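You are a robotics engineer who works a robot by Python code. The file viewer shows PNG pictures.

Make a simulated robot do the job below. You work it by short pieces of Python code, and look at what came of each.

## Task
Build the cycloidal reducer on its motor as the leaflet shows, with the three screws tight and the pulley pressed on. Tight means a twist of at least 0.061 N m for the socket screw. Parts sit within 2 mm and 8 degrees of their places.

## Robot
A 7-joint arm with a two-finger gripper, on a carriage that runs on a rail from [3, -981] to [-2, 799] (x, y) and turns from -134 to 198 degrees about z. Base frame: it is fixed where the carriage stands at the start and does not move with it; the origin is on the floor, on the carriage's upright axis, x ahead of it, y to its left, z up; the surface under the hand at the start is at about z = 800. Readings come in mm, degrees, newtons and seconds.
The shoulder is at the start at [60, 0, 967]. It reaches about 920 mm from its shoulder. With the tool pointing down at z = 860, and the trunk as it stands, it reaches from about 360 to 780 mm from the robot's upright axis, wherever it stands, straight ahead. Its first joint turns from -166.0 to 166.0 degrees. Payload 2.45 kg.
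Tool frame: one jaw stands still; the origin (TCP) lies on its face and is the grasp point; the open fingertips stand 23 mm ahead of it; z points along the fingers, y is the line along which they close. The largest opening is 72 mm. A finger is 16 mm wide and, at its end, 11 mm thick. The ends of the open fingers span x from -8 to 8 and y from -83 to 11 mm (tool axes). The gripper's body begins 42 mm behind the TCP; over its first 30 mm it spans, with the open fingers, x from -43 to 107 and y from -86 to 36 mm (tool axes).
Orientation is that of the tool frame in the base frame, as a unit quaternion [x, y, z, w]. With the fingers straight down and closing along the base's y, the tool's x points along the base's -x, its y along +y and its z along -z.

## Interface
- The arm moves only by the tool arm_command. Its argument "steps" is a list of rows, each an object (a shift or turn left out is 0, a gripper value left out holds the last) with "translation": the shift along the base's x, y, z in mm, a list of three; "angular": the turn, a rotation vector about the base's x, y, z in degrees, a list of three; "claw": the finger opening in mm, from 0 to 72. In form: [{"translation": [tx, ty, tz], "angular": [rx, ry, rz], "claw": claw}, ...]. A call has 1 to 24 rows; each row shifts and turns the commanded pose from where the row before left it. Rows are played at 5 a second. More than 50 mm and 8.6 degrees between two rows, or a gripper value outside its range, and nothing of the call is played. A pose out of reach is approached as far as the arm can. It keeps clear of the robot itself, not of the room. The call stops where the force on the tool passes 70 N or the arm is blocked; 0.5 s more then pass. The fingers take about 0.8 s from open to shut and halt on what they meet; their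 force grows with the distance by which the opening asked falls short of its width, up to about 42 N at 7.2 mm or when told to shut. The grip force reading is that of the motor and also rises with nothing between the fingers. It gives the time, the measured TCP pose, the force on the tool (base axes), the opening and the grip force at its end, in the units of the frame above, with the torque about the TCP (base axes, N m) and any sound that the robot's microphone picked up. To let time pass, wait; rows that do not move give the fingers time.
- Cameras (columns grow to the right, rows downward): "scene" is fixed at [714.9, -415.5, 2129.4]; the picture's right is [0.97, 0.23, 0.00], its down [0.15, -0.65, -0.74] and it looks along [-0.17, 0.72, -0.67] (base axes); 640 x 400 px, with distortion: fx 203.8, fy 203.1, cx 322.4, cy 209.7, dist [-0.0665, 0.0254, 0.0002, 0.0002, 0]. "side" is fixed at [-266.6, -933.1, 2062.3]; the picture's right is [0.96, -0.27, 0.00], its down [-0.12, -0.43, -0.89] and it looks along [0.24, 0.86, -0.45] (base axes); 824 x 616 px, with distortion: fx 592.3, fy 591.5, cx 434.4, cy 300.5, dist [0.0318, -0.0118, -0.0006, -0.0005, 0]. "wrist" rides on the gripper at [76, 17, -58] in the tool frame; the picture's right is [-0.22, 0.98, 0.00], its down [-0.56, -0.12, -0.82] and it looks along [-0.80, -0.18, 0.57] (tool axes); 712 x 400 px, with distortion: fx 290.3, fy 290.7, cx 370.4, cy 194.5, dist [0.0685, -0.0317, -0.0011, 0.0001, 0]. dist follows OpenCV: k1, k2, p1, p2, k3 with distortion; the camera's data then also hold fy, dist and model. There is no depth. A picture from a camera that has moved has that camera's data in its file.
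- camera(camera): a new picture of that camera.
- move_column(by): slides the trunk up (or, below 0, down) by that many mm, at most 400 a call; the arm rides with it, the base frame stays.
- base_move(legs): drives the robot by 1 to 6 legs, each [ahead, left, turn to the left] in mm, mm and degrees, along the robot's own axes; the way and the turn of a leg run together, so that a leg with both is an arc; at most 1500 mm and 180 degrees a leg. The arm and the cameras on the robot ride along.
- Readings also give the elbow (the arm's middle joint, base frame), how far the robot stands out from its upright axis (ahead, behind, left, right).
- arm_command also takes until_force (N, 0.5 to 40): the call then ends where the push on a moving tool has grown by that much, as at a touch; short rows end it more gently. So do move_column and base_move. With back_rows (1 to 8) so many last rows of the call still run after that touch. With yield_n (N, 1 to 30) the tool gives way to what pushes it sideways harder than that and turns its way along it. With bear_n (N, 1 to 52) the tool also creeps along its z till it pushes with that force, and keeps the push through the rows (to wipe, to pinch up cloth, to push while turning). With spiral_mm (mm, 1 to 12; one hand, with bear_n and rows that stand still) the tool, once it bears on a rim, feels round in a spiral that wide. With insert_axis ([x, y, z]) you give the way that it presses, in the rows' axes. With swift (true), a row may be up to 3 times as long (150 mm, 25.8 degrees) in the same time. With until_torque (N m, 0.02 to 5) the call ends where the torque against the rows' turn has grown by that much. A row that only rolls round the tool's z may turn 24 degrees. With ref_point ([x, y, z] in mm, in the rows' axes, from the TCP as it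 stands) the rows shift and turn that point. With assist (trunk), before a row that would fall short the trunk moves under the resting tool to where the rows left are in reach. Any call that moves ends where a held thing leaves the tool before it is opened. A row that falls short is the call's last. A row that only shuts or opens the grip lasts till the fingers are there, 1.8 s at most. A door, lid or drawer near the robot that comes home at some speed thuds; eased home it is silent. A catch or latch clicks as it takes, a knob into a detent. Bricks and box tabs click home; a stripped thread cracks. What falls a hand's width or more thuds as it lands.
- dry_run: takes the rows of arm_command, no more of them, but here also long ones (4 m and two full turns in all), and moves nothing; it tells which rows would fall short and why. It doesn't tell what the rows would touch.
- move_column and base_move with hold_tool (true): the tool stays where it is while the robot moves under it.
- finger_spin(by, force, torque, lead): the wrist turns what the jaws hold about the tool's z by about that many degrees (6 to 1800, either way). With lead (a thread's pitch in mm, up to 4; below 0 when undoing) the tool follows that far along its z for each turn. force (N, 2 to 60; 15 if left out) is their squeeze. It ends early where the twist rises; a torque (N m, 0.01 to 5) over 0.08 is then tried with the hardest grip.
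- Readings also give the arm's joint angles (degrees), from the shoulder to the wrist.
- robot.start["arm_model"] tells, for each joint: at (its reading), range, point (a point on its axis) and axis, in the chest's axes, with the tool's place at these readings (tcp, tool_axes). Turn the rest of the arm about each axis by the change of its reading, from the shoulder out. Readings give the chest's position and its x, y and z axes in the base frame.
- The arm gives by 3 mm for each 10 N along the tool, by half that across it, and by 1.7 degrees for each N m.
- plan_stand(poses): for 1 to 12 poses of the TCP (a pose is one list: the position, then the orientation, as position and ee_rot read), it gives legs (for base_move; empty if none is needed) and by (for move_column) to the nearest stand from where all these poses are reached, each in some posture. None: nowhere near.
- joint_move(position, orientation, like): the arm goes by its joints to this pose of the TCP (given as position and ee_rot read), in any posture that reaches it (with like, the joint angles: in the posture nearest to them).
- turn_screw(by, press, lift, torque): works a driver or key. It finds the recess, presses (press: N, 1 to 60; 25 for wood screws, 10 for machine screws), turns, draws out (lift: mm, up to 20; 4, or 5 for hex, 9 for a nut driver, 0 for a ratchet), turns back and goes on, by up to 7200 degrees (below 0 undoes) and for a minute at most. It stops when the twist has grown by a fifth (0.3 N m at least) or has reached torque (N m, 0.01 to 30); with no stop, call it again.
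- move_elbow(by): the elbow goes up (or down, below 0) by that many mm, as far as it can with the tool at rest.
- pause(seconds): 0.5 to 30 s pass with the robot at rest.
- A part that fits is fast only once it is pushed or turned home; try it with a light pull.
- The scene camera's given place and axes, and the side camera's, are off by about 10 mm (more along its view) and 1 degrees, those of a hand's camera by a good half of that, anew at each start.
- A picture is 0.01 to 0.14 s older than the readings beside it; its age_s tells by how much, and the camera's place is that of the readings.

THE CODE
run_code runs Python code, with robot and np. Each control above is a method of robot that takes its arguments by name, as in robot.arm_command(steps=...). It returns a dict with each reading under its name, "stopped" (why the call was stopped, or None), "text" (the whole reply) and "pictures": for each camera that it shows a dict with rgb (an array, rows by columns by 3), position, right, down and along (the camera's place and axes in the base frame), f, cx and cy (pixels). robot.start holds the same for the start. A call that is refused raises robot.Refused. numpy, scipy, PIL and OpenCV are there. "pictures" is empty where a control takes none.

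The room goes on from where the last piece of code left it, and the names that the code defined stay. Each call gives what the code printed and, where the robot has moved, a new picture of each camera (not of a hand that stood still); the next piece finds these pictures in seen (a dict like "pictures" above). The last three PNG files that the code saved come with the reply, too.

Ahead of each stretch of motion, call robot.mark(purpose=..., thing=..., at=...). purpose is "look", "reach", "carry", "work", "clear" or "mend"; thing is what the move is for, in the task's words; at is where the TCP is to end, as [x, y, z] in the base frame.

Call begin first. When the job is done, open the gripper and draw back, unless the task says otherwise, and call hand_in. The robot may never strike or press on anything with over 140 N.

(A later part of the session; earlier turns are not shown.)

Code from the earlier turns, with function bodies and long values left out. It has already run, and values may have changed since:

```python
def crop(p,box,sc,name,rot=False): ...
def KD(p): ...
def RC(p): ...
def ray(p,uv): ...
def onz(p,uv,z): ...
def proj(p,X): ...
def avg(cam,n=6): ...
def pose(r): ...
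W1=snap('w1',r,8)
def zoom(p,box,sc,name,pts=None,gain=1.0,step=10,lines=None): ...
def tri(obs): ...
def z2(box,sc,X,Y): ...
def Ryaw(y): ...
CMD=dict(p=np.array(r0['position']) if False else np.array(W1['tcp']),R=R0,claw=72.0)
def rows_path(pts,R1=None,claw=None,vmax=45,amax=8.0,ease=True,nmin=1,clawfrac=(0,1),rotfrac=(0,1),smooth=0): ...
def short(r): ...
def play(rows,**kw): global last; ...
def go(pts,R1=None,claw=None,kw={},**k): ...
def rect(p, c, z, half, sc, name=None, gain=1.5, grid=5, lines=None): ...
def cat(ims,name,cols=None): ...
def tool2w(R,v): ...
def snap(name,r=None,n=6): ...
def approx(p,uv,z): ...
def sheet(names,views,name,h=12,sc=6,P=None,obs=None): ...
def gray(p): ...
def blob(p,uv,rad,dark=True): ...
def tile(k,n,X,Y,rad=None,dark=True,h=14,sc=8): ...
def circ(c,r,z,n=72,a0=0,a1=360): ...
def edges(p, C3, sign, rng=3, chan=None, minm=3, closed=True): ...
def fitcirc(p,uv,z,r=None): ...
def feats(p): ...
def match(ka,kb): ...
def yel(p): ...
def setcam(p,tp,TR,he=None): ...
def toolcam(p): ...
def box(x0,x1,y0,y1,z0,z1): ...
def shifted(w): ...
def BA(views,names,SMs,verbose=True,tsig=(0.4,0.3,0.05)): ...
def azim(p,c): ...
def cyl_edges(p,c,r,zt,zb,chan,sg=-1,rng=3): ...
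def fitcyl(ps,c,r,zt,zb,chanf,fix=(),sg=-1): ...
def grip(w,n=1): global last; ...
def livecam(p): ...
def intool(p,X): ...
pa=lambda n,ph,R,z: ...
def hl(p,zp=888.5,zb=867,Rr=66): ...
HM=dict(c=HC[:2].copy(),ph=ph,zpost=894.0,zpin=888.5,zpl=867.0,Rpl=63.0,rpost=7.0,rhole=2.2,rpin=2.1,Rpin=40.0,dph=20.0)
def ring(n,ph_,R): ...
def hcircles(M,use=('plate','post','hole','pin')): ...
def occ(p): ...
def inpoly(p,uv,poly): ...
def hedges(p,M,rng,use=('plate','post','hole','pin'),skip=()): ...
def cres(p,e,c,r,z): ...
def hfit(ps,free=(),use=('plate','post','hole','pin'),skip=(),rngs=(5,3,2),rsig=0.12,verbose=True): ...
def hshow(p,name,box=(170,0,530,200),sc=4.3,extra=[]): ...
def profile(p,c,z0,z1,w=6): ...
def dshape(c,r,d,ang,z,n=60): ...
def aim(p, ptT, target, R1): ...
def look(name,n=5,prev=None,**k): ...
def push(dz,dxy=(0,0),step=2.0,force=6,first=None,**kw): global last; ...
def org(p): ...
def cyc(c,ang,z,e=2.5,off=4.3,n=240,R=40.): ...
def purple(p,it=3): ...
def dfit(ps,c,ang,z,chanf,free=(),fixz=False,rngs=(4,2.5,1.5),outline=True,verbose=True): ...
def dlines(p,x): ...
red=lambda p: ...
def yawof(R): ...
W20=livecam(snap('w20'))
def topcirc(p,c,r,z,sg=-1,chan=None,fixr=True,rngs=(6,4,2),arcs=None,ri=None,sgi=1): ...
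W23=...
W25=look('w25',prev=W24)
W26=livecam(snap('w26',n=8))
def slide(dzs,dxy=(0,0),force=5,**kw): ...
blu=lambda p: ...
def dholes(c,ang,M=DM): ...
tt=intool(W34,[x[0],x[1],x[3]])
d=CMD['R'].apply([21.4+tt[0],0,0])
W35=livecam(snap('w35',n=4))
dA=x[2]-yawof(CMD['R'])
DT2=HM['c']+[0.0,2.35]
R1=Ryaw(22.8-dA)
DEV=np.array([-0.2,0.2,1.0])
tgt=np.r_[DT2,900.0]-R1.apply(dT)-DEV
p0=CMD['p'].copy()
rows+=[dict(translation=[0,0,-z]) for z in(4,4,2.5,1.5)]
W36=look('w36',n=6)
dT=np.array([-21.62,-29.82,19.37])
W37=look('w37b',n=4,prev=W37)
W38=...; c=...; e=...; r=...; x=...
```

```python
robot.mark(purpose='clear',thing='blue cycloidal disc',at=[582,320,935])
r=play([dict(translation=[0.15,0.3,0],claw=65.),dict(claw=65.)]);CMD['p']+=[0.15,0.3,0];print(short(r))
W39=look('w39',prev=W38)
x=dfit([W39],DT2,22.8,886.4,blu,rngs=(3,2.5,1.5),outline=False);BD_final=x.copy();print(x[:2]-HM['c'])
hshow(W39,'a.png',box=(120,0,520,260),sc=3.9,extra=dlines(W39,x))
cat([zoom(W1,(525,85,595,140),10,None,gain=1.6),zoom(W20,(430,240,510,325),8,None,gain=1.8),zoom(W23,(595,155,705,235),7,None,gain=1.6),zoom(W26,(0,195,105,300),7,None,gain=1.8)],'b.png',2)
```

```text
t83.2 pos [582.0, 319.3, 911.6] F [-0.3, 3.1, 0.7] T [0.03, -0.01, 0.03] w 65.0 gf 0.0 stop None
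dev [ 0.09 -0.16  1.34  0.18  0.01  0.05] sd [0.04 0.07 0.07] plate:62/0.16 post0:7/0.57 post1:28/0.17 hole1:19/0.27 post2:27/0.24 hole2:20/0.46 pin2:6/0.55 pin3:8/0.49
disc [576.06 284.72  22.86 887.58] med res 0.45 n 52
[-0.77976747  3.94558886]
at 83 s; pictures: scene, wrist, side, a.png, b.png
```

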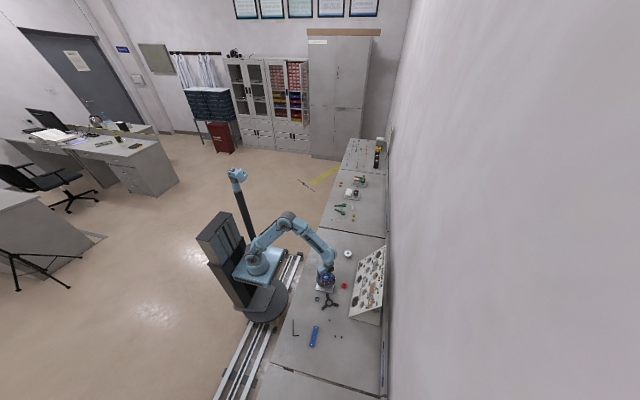

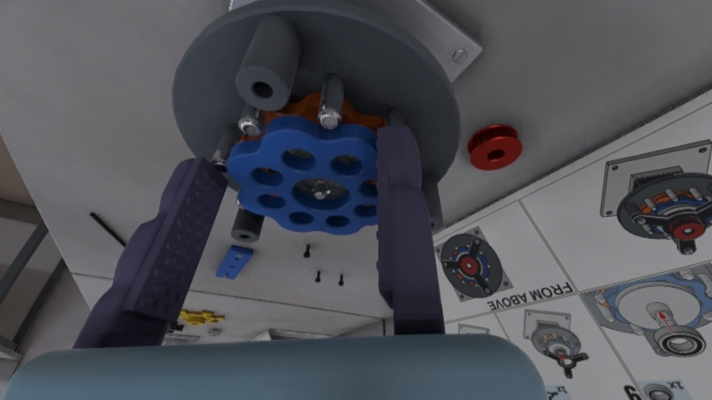

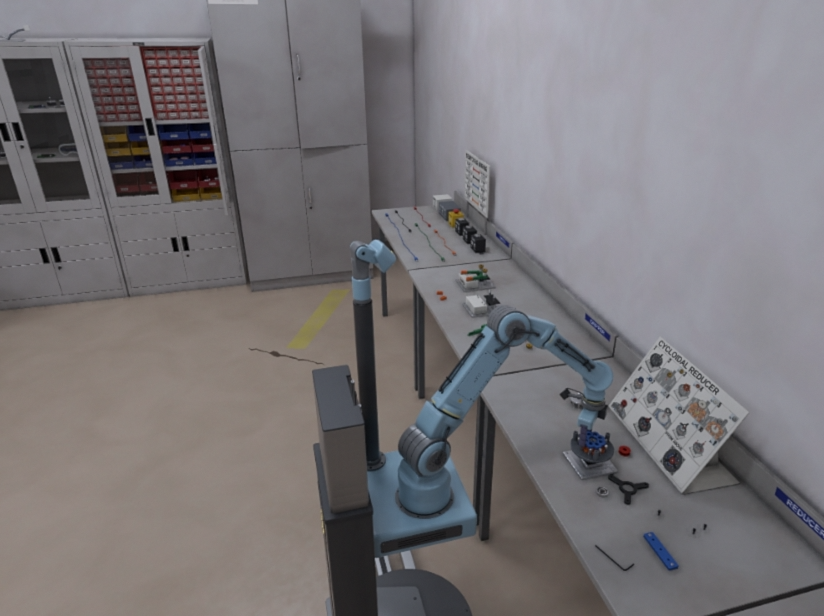

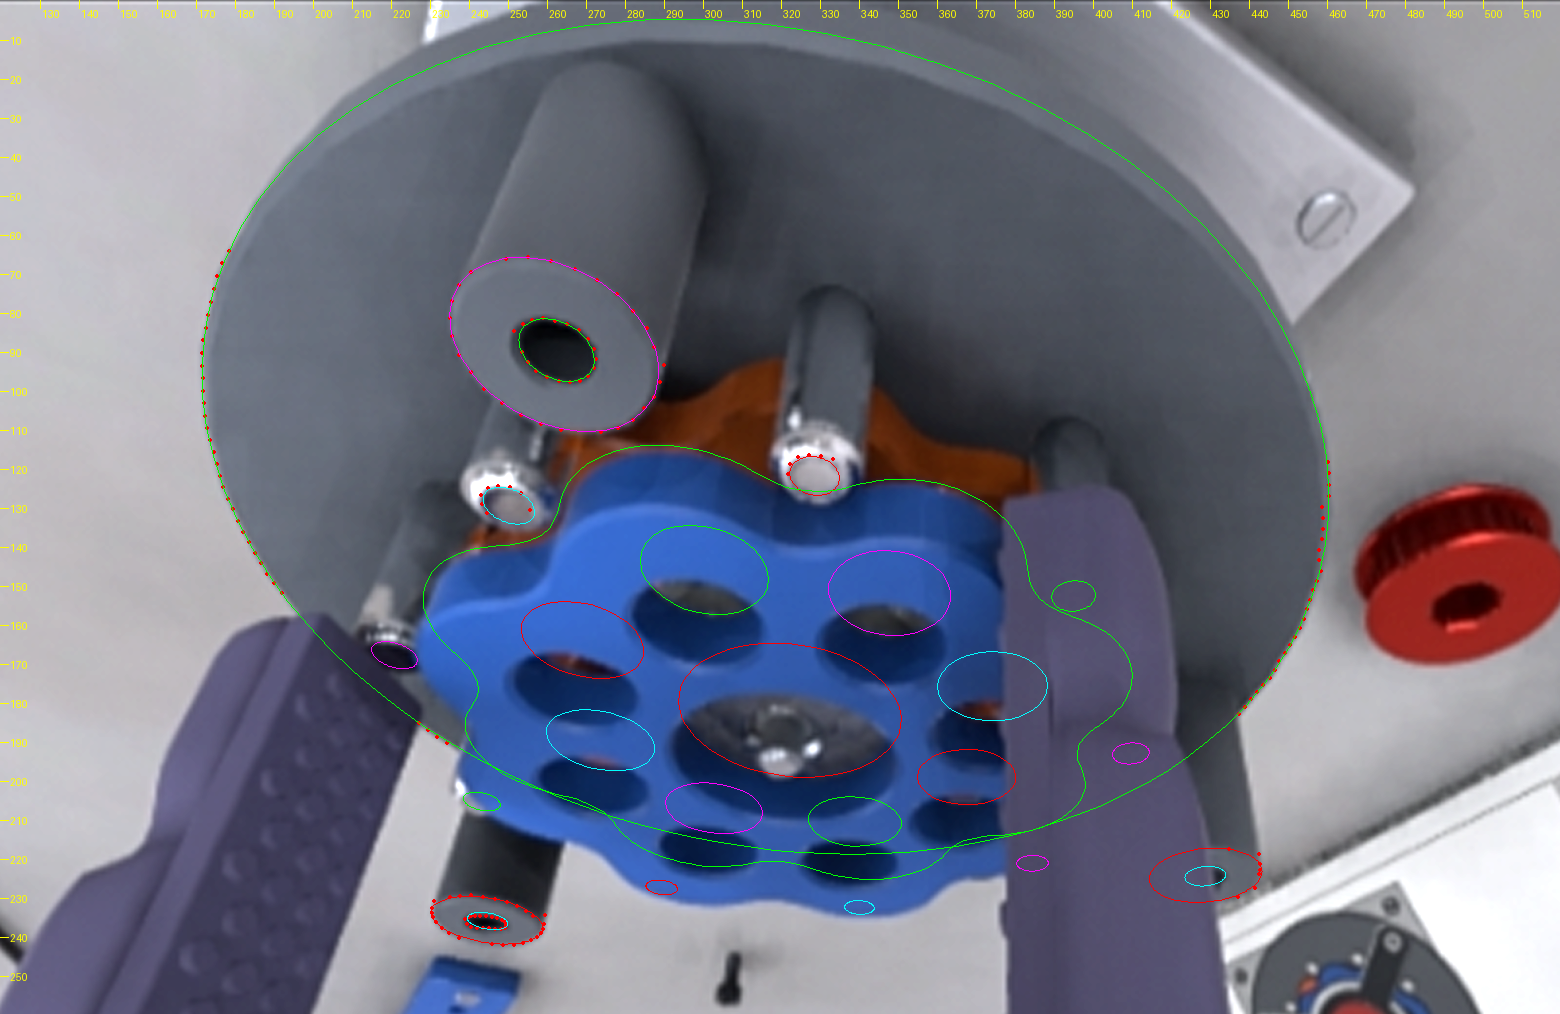

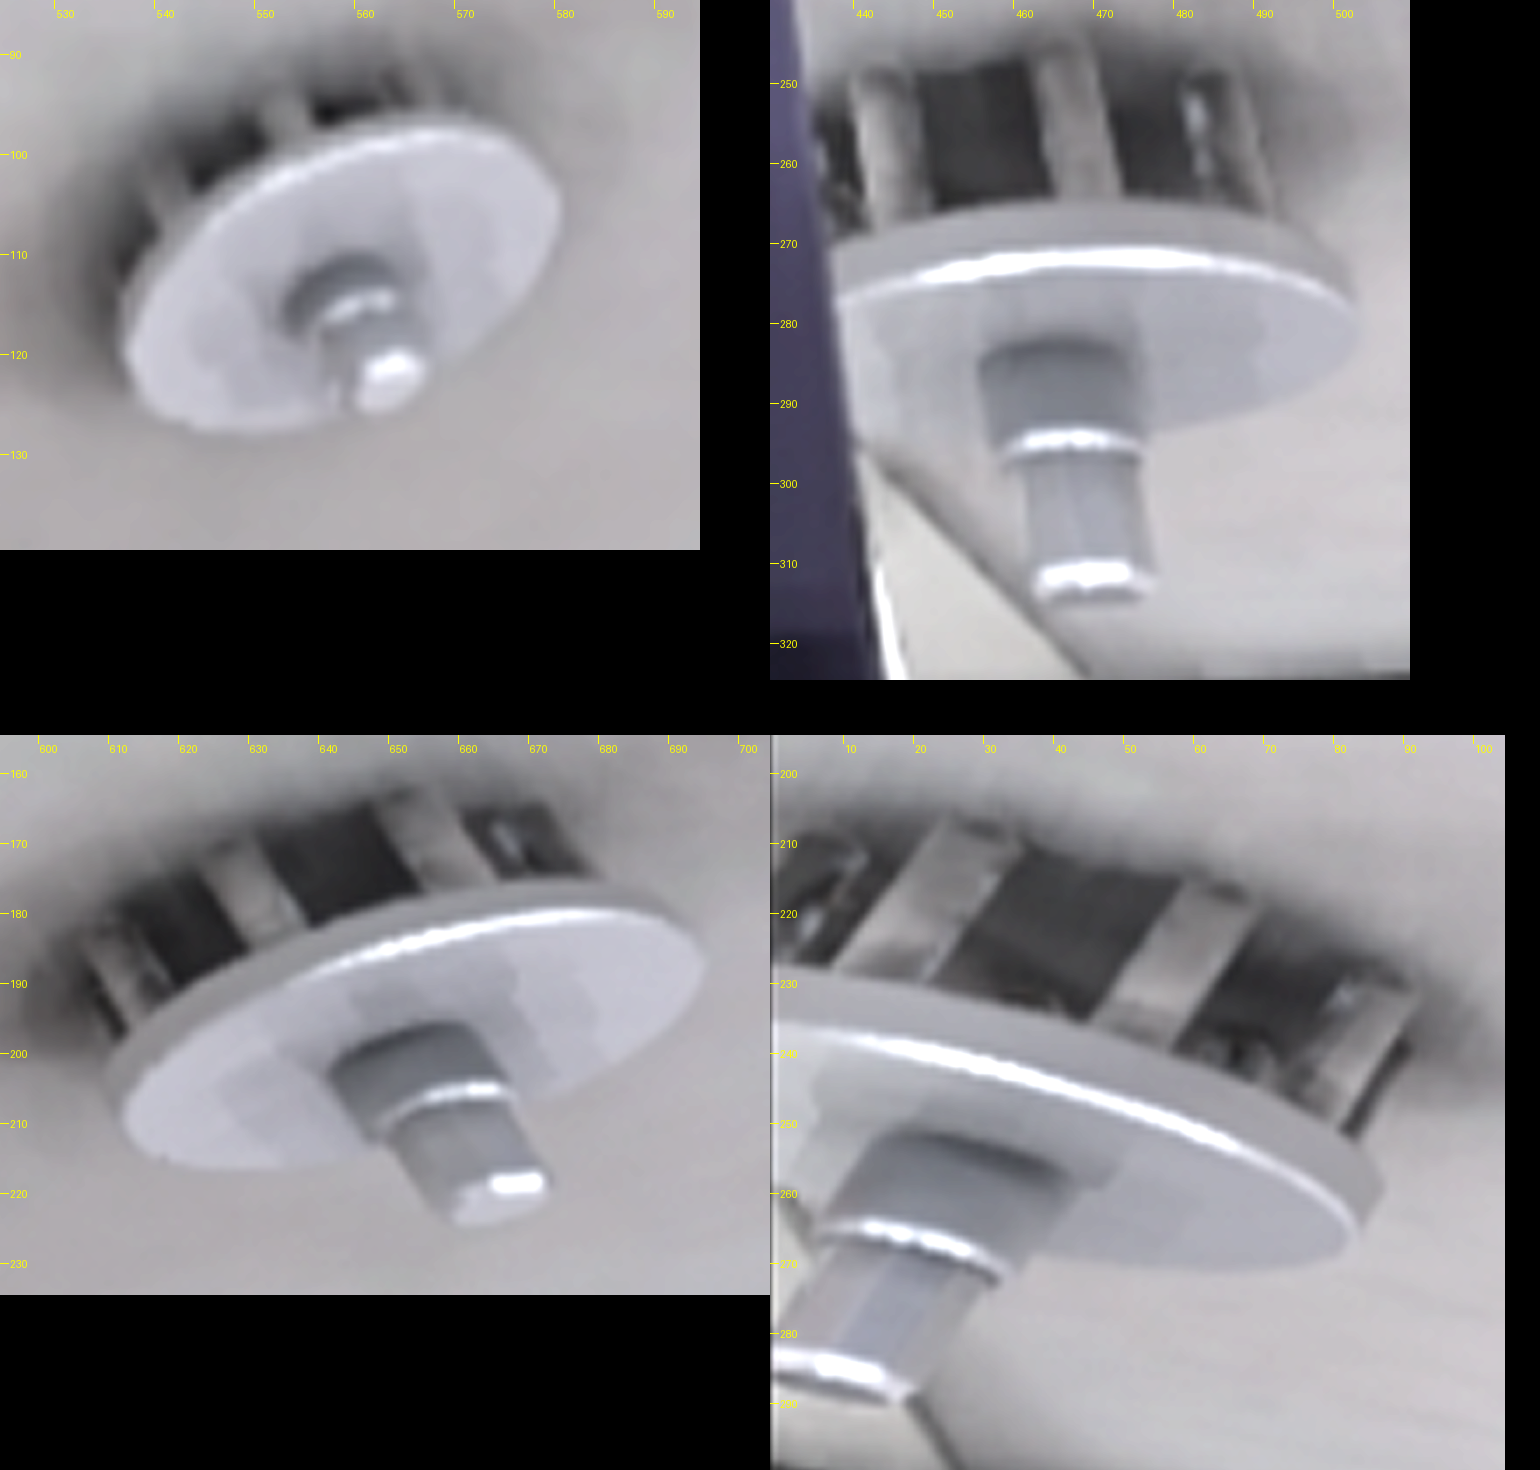

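```python
d=CMD['R'].apply([0.3,1.5,0])
r=play([dict(translation=[float(v) for v in d]),dict(translation=[0,0,0.5]),dict(translation=[0,0,5]),dict(translation=[0,0,8]),dict(translation=[0,0,6])]);CMD['p']+=d+[0,0,19.5];print(short(r))
W40=look('w40',prev=W39)
x=dfit([W40],DT2,22.8,886.4,blu,rngs=(3,2.5,1.5),outline=False);BD_final=x.copy();print(x[:2]-HM['c'])
hshow(W40,'a.png',box=(120,0,520,260),sc=3.9,extra=dlines(W40,x))
```

```text
t84.6 pos [583.6, 321.3, 931.5] F [0.2, -0.2, 0.0] T [-0.01, -0.01, -0.04] w 65.0 gf 0.1 stop None
dev [-0.07 -0.45  1.5   0.09  0.07  0.03] sd [0.06 0.06 0.07] plate:85/0.16 post0:12/0.05 hole0:5/0.09 post1:27/0.15 hole1:20/0.24 post2:29/0.17 hole2:20/0.30 pin1:6/0.22 pin2:6/0.33 pin3:9/0.26 pin4:8/0.24 pin5:7/0.31
disc [576.6  283.63  22.14 886.86] med res 0.20 n 254
[-0.23977872  2.86358273]
at 85 s; pictures: scene, wrist, side, a.png
```

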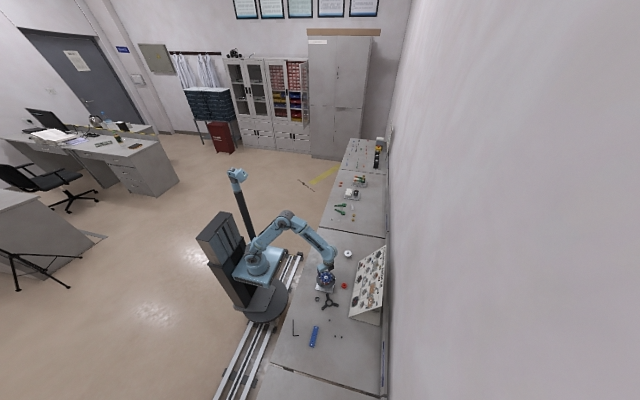

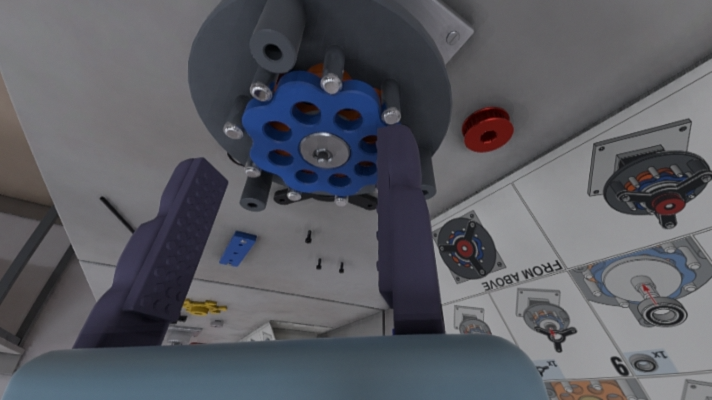

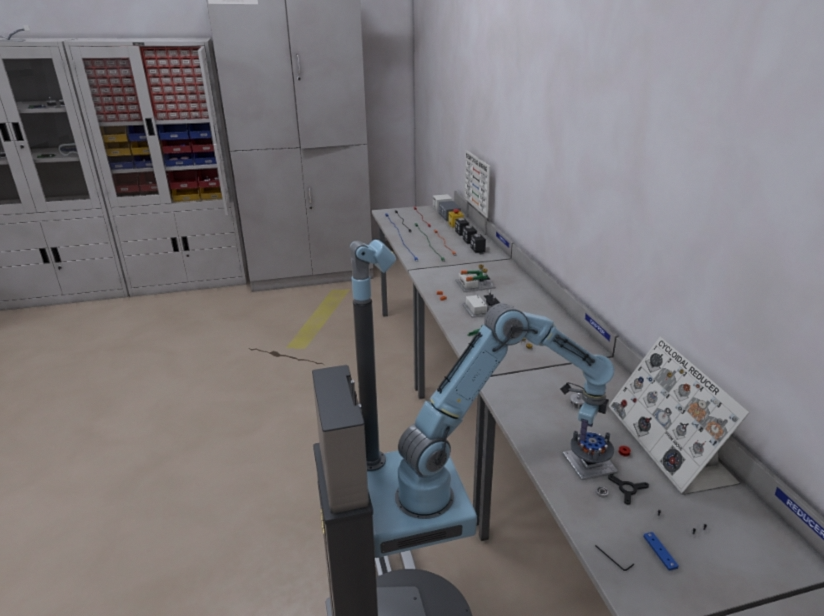

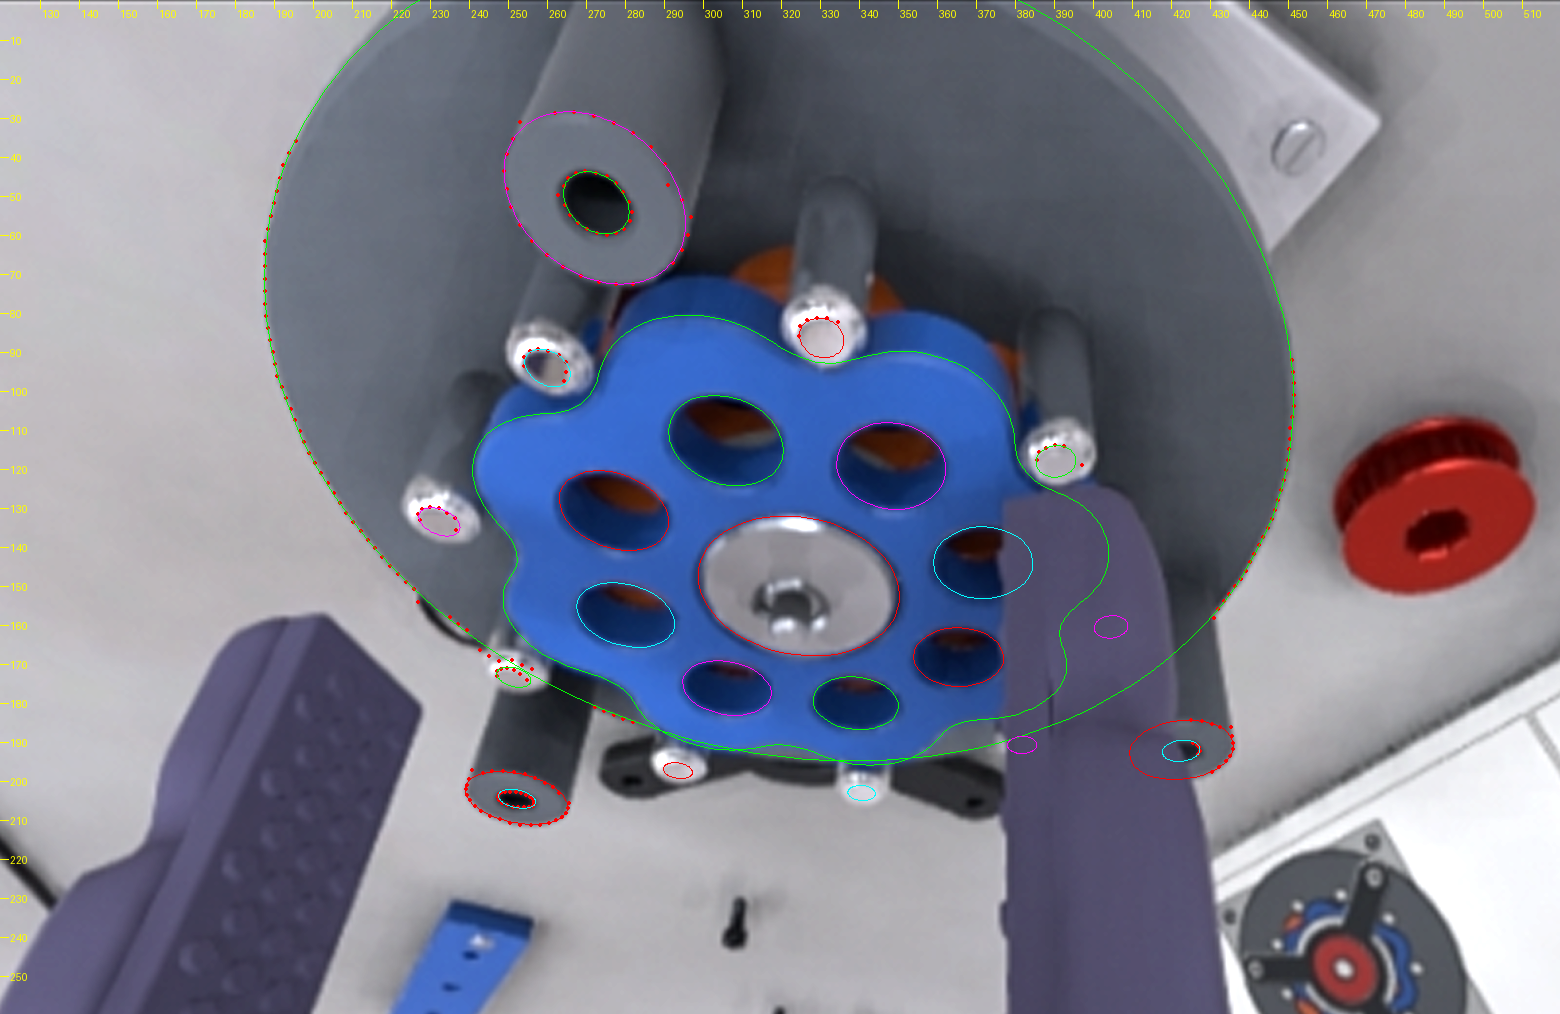

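```python
X,e=tri([(W1,(563.4,123.2)),(W20,(470,313.2)),(W23,(666,221))]);print(X,e)
FM=dict(c=X[:2],ztop=X[2],zs=X[2]-13,zp=X[2]-22,zb=X[2]-27,R=29,rh=7.5,rs=6,ph=0,z0=801)
def flines(p,F=FM):
    L=[proj(p,circ(F['c'],F['R'],F['zp'],60,0,359.9)),proj(p,circ(F['c'],F['R'],F['zb'],60,0,359.9)),proj(p,circ(F['c'],F['rh'],F['zp'],30,0,359.9)),proj(p,circ(F['c'],F['rh'],F['zs'],30,0,359.9)),proj(p,circ(F['c'],F['rs'],F['ztop'],30,0,359.9))]
    for i in range(8):
        a=np.radians(F['ph']+45*i);q=F['c']+23*np.array([np.cos(a),np.sin(a)])
        if np.cos(a-np.radians(azim(p,F['c'])))<0.2: L+=[proj(p,[[*q,F['z0']],[*q,F['zb']]]),proj(p,circ(q,3,F['z0'],20,0,359.9))]
    return L
def pinang(p,uv,z,c):
    d=ray(p,uv)[0];o=p['position'];a=d[:2]@d[:2];b=2*d[:2]@(o[:2]-c);cc=(o[:2]-c)@(o[:2]-c)-23**2
    t=(-b-np.sqrt(b*b-4*a*cc))/(2*a);X=o+t*d;return np.degrees(np.arctan2(X[1]-c[1],X[0]-c[0]))%45,X[2]
for p,uv in((W20,(468,255)),(W20,(444.5,258)),(W23,(656,169)),(W23,(631,177)),(W1,(553,96))): print(pinang(p,uv,0,FM['c']))
FM['ph']=np.mean([pinang(p,uv,0,FM['c'])[0] for p,uv in((W20,(468,255)),(W23,(656,169)),(W23,(631,177)))])
cat([zoom(W1,(525,85,595,140),10,None,gain=1.6,lines=flines(W1)),zoom(W20,(430,240,510,325),8,None,gain=1.8,lines=flines(W20)),zoom(W23,(595,155,705,235),7,None,gain=1.6,lines=flines(W23)),zoom(W25,(605,180,712,260),7,None,gain=1.6,lines=flines(W25))],'b.png',2)
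```

```text
[686.58197751 561.91323901 846.05105424] [array([-0. , -0.5]), array([0.6, 0.9]), array([-0.7, -0. ])]
(np.float64(19.155579661128712), np.float64(808.3243830780792))
(np.float64(20.491997468064085), np.float64(807.7976853680949))
(np.float64(18.808468440364493), np.float64(807.6180923648777))
(np.float64(18.575987686159053), np.float64(808.6254104905032))
(np.float64(19.840021120897262), np.float64(807.6603851939137))
at 85 s; pictures: b.png
```

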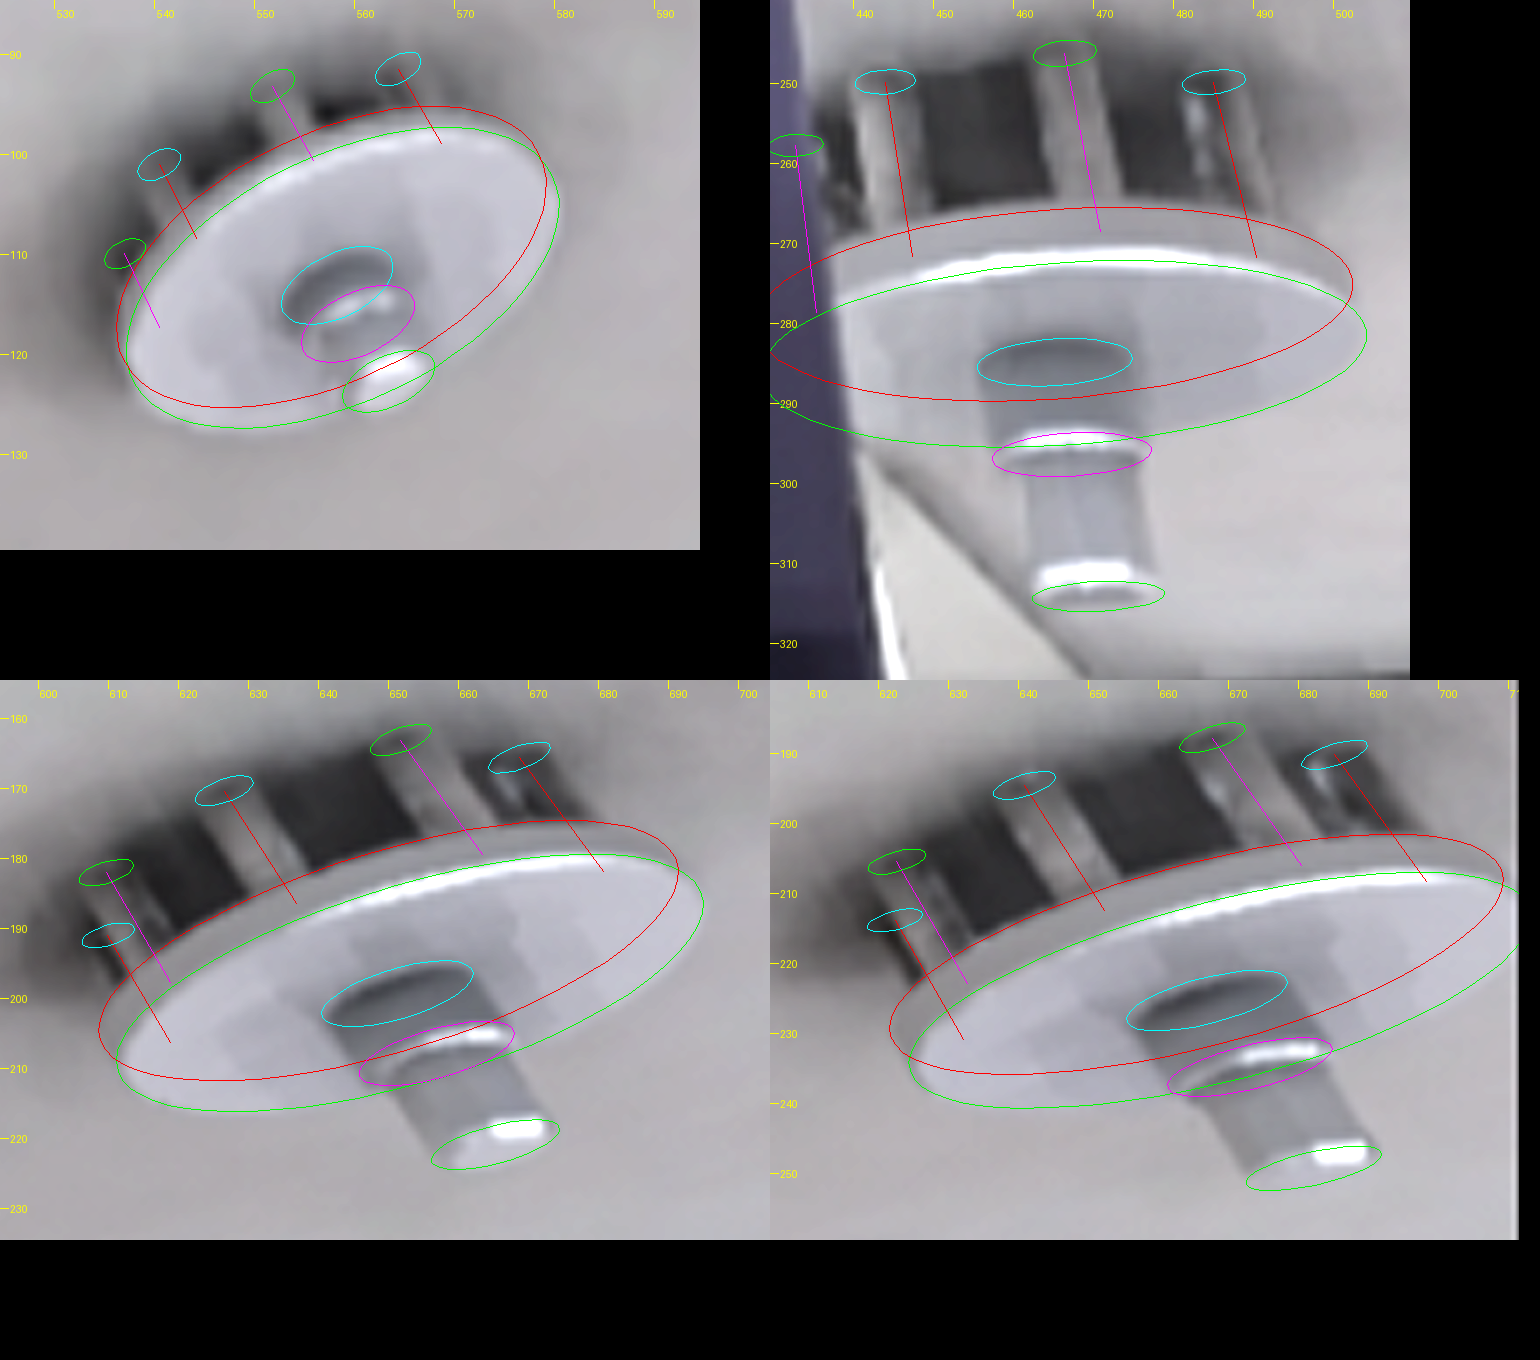

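```python
R1=Ryaw(-22)
tgt=np.array([FM['c'][0],FM['c'][1],878.])+R1.apply([0,10.5,0])
robot.mark(purpose='reach',thing='output flange',at=[float(tgt[0]),float(tgt[1]),849])
p0=CMD['p'].copy()
rows,p1,_=rows_path([p0+[10,30,8],[tgt[0]-12,tgt[1]-30,920],tgt+[0,0,9]],R1,claw=24,smooth=40,vmax=42,rotfrac=(0.0,0.9))
rows+=[dict(translation=[0,0,-z]) for z in(4,3,2)]
r=play(rows);CMD['p']=tgt;CMD['R']=R1;CMD['claw']=24;print(len(rows),short(r))
W41=livecam(snap('w41',n=8))
zoom(W41,(250,30,450,200),7.5,'a.png',gain=1.6,lines=flines(W41));
zoom(W41,(250,30,450,200),7.5,'b.png',gain=1.6);
```

```text
12 t87.4 pos [690.5, 572.6, 878.2] F [-1.0, -1.1, -0.4] T [0.01, 0.0, 0.02] w 24.3 gf 0.0 stop None
at 87 s; pictures: scene, wrist, side, a.png, b.png
```

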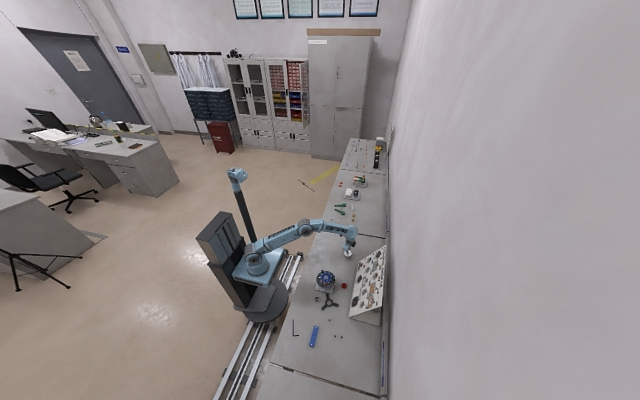

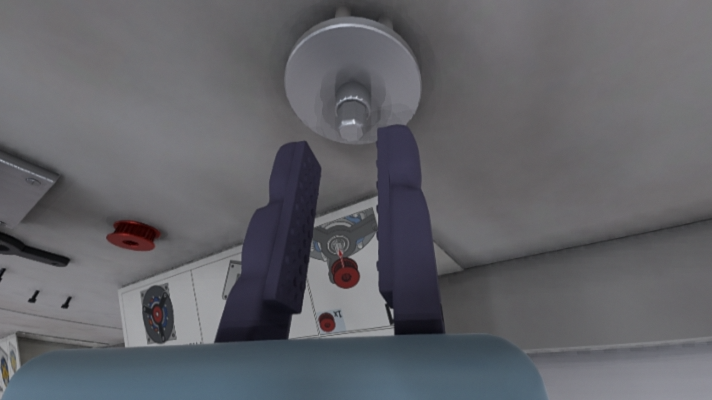

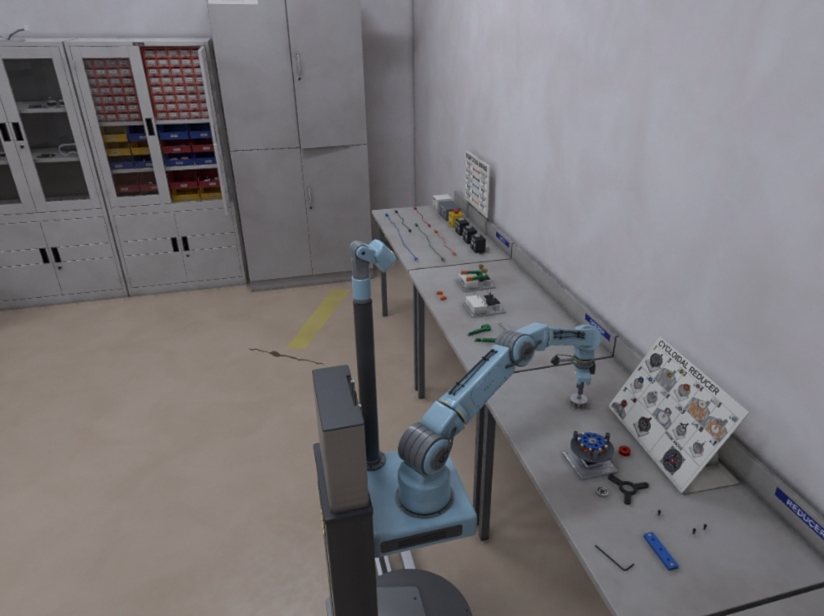

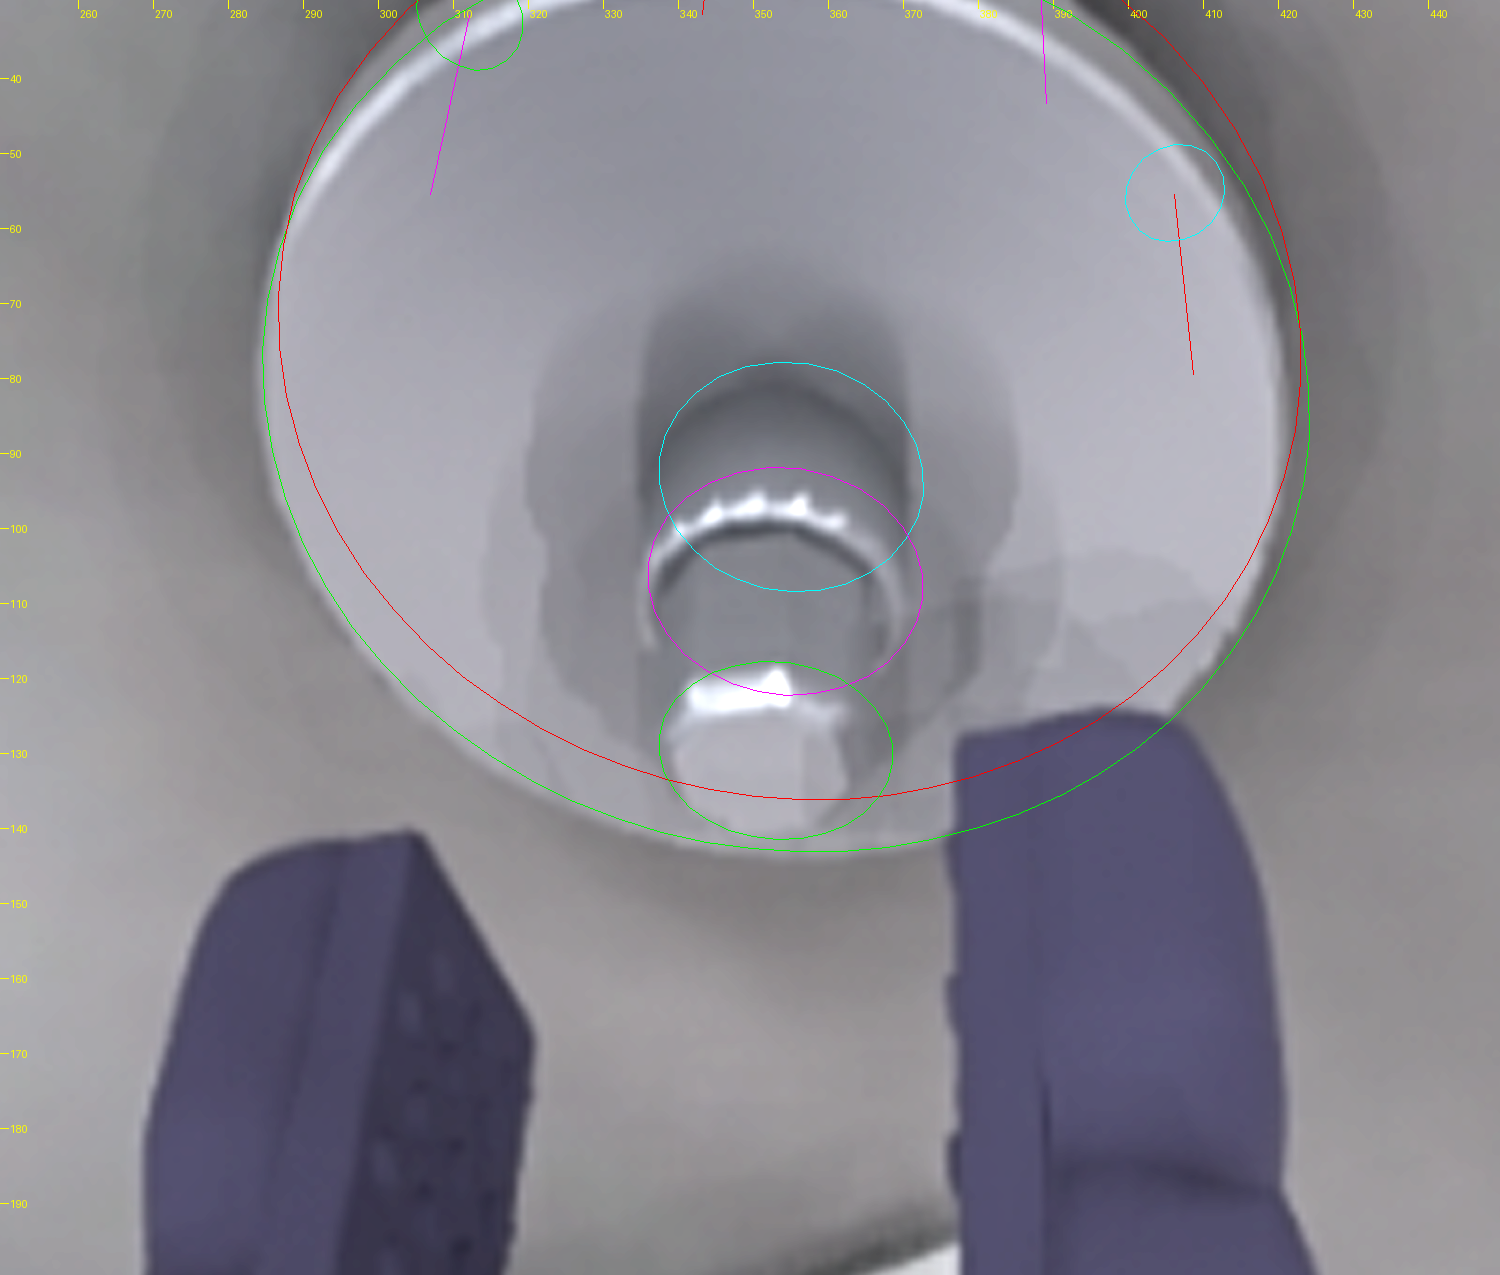

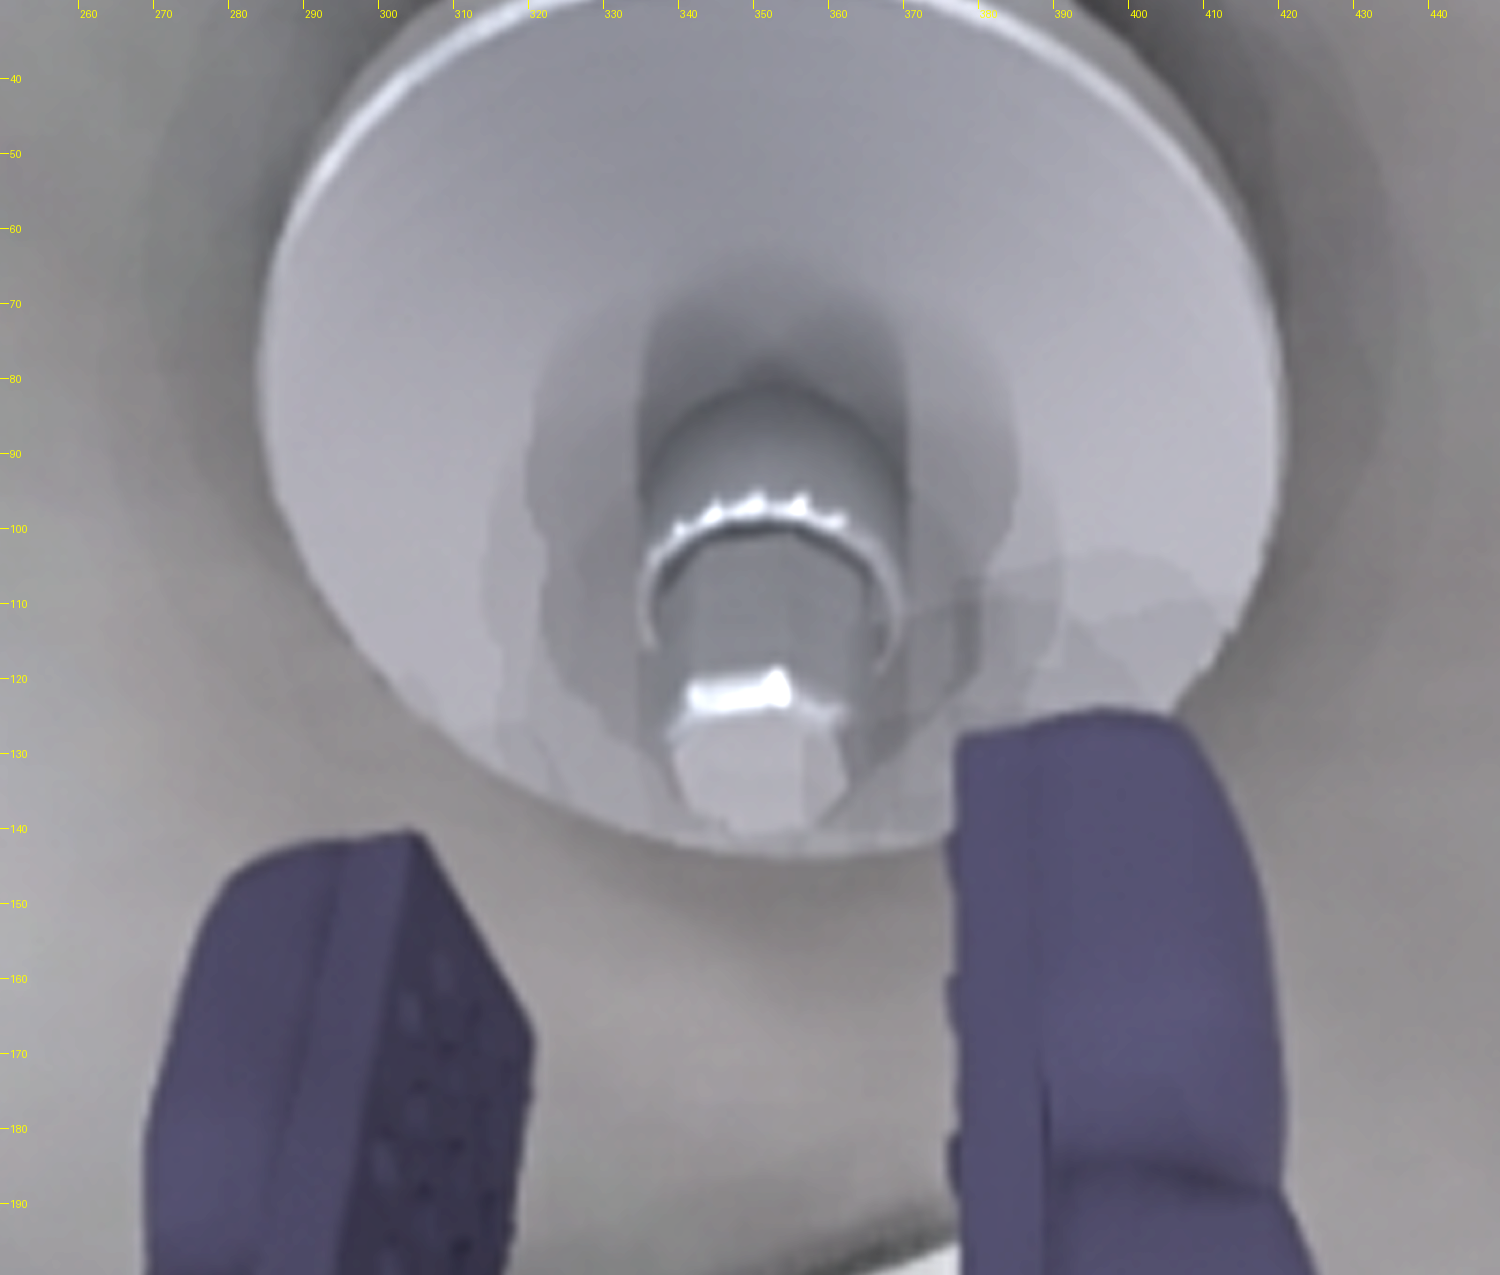

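```python
x,m,n=topcirc(W41,FM['c'],29,823.6,rngs=(5,3,2));print(x,m,n)
x2,m,n=topcirc(W41,FM['c'],29,823.6,rngs=(5,3,2),fixr=False);print(x2,m,n)
rect(W41,x2,846,10,40,'b.png',gain=1.7)
FC=0.7*x2[:2]+0.3*FM['c']
tgt=np.array([FC[0],FC[1],848.3])+CMD['R'].apply([0,9.6,0])
go(tgt+[0,0,12],vmax=10)
slide([5,4,3],force=4)
W42=livecam(snap('w42',n=6))
x,m,n=topcirc(W42,FC,29,823.6,rngs=(5,3,2));print(x,m,n,intool(W42,[x[0],x[1],x[3]]))
F2=dict(FM);F2['c']=x[:2]
zoom(W42,(250,50,450,230),7,'a.png',gain=1.6,lines=[proj(W42,circ(x,29,x[3]))]);
```

```text
[687.40406006 560.21144607  29.         822.73569438] 0.14940997067350392 80
[686.91887184 560.63017642  28.76719431 823.6       ] 0.1494099684474598 80
2 rows t88.1 pos [689.4, 570.6, 860.6] F [-0.1, 0.2, -0.5] T [0.0, 0.01, 0.01] w 24.3 gf 0.0 stop None
t89.1 pos [689.7, 570.1, 850.5] F [-0.4, 0.8, 0.5] T [-0.01, -0.04, -0.04] w 24.3 gf 0.0 stop None
[687.53741274 560.94380632  29.         822.96228686] 0.09982401053517635 50 [-0.69391532 -9.39652755 25.33771314]
at 89 s; pictures: scene, wrist, side, b.png, a.png
```

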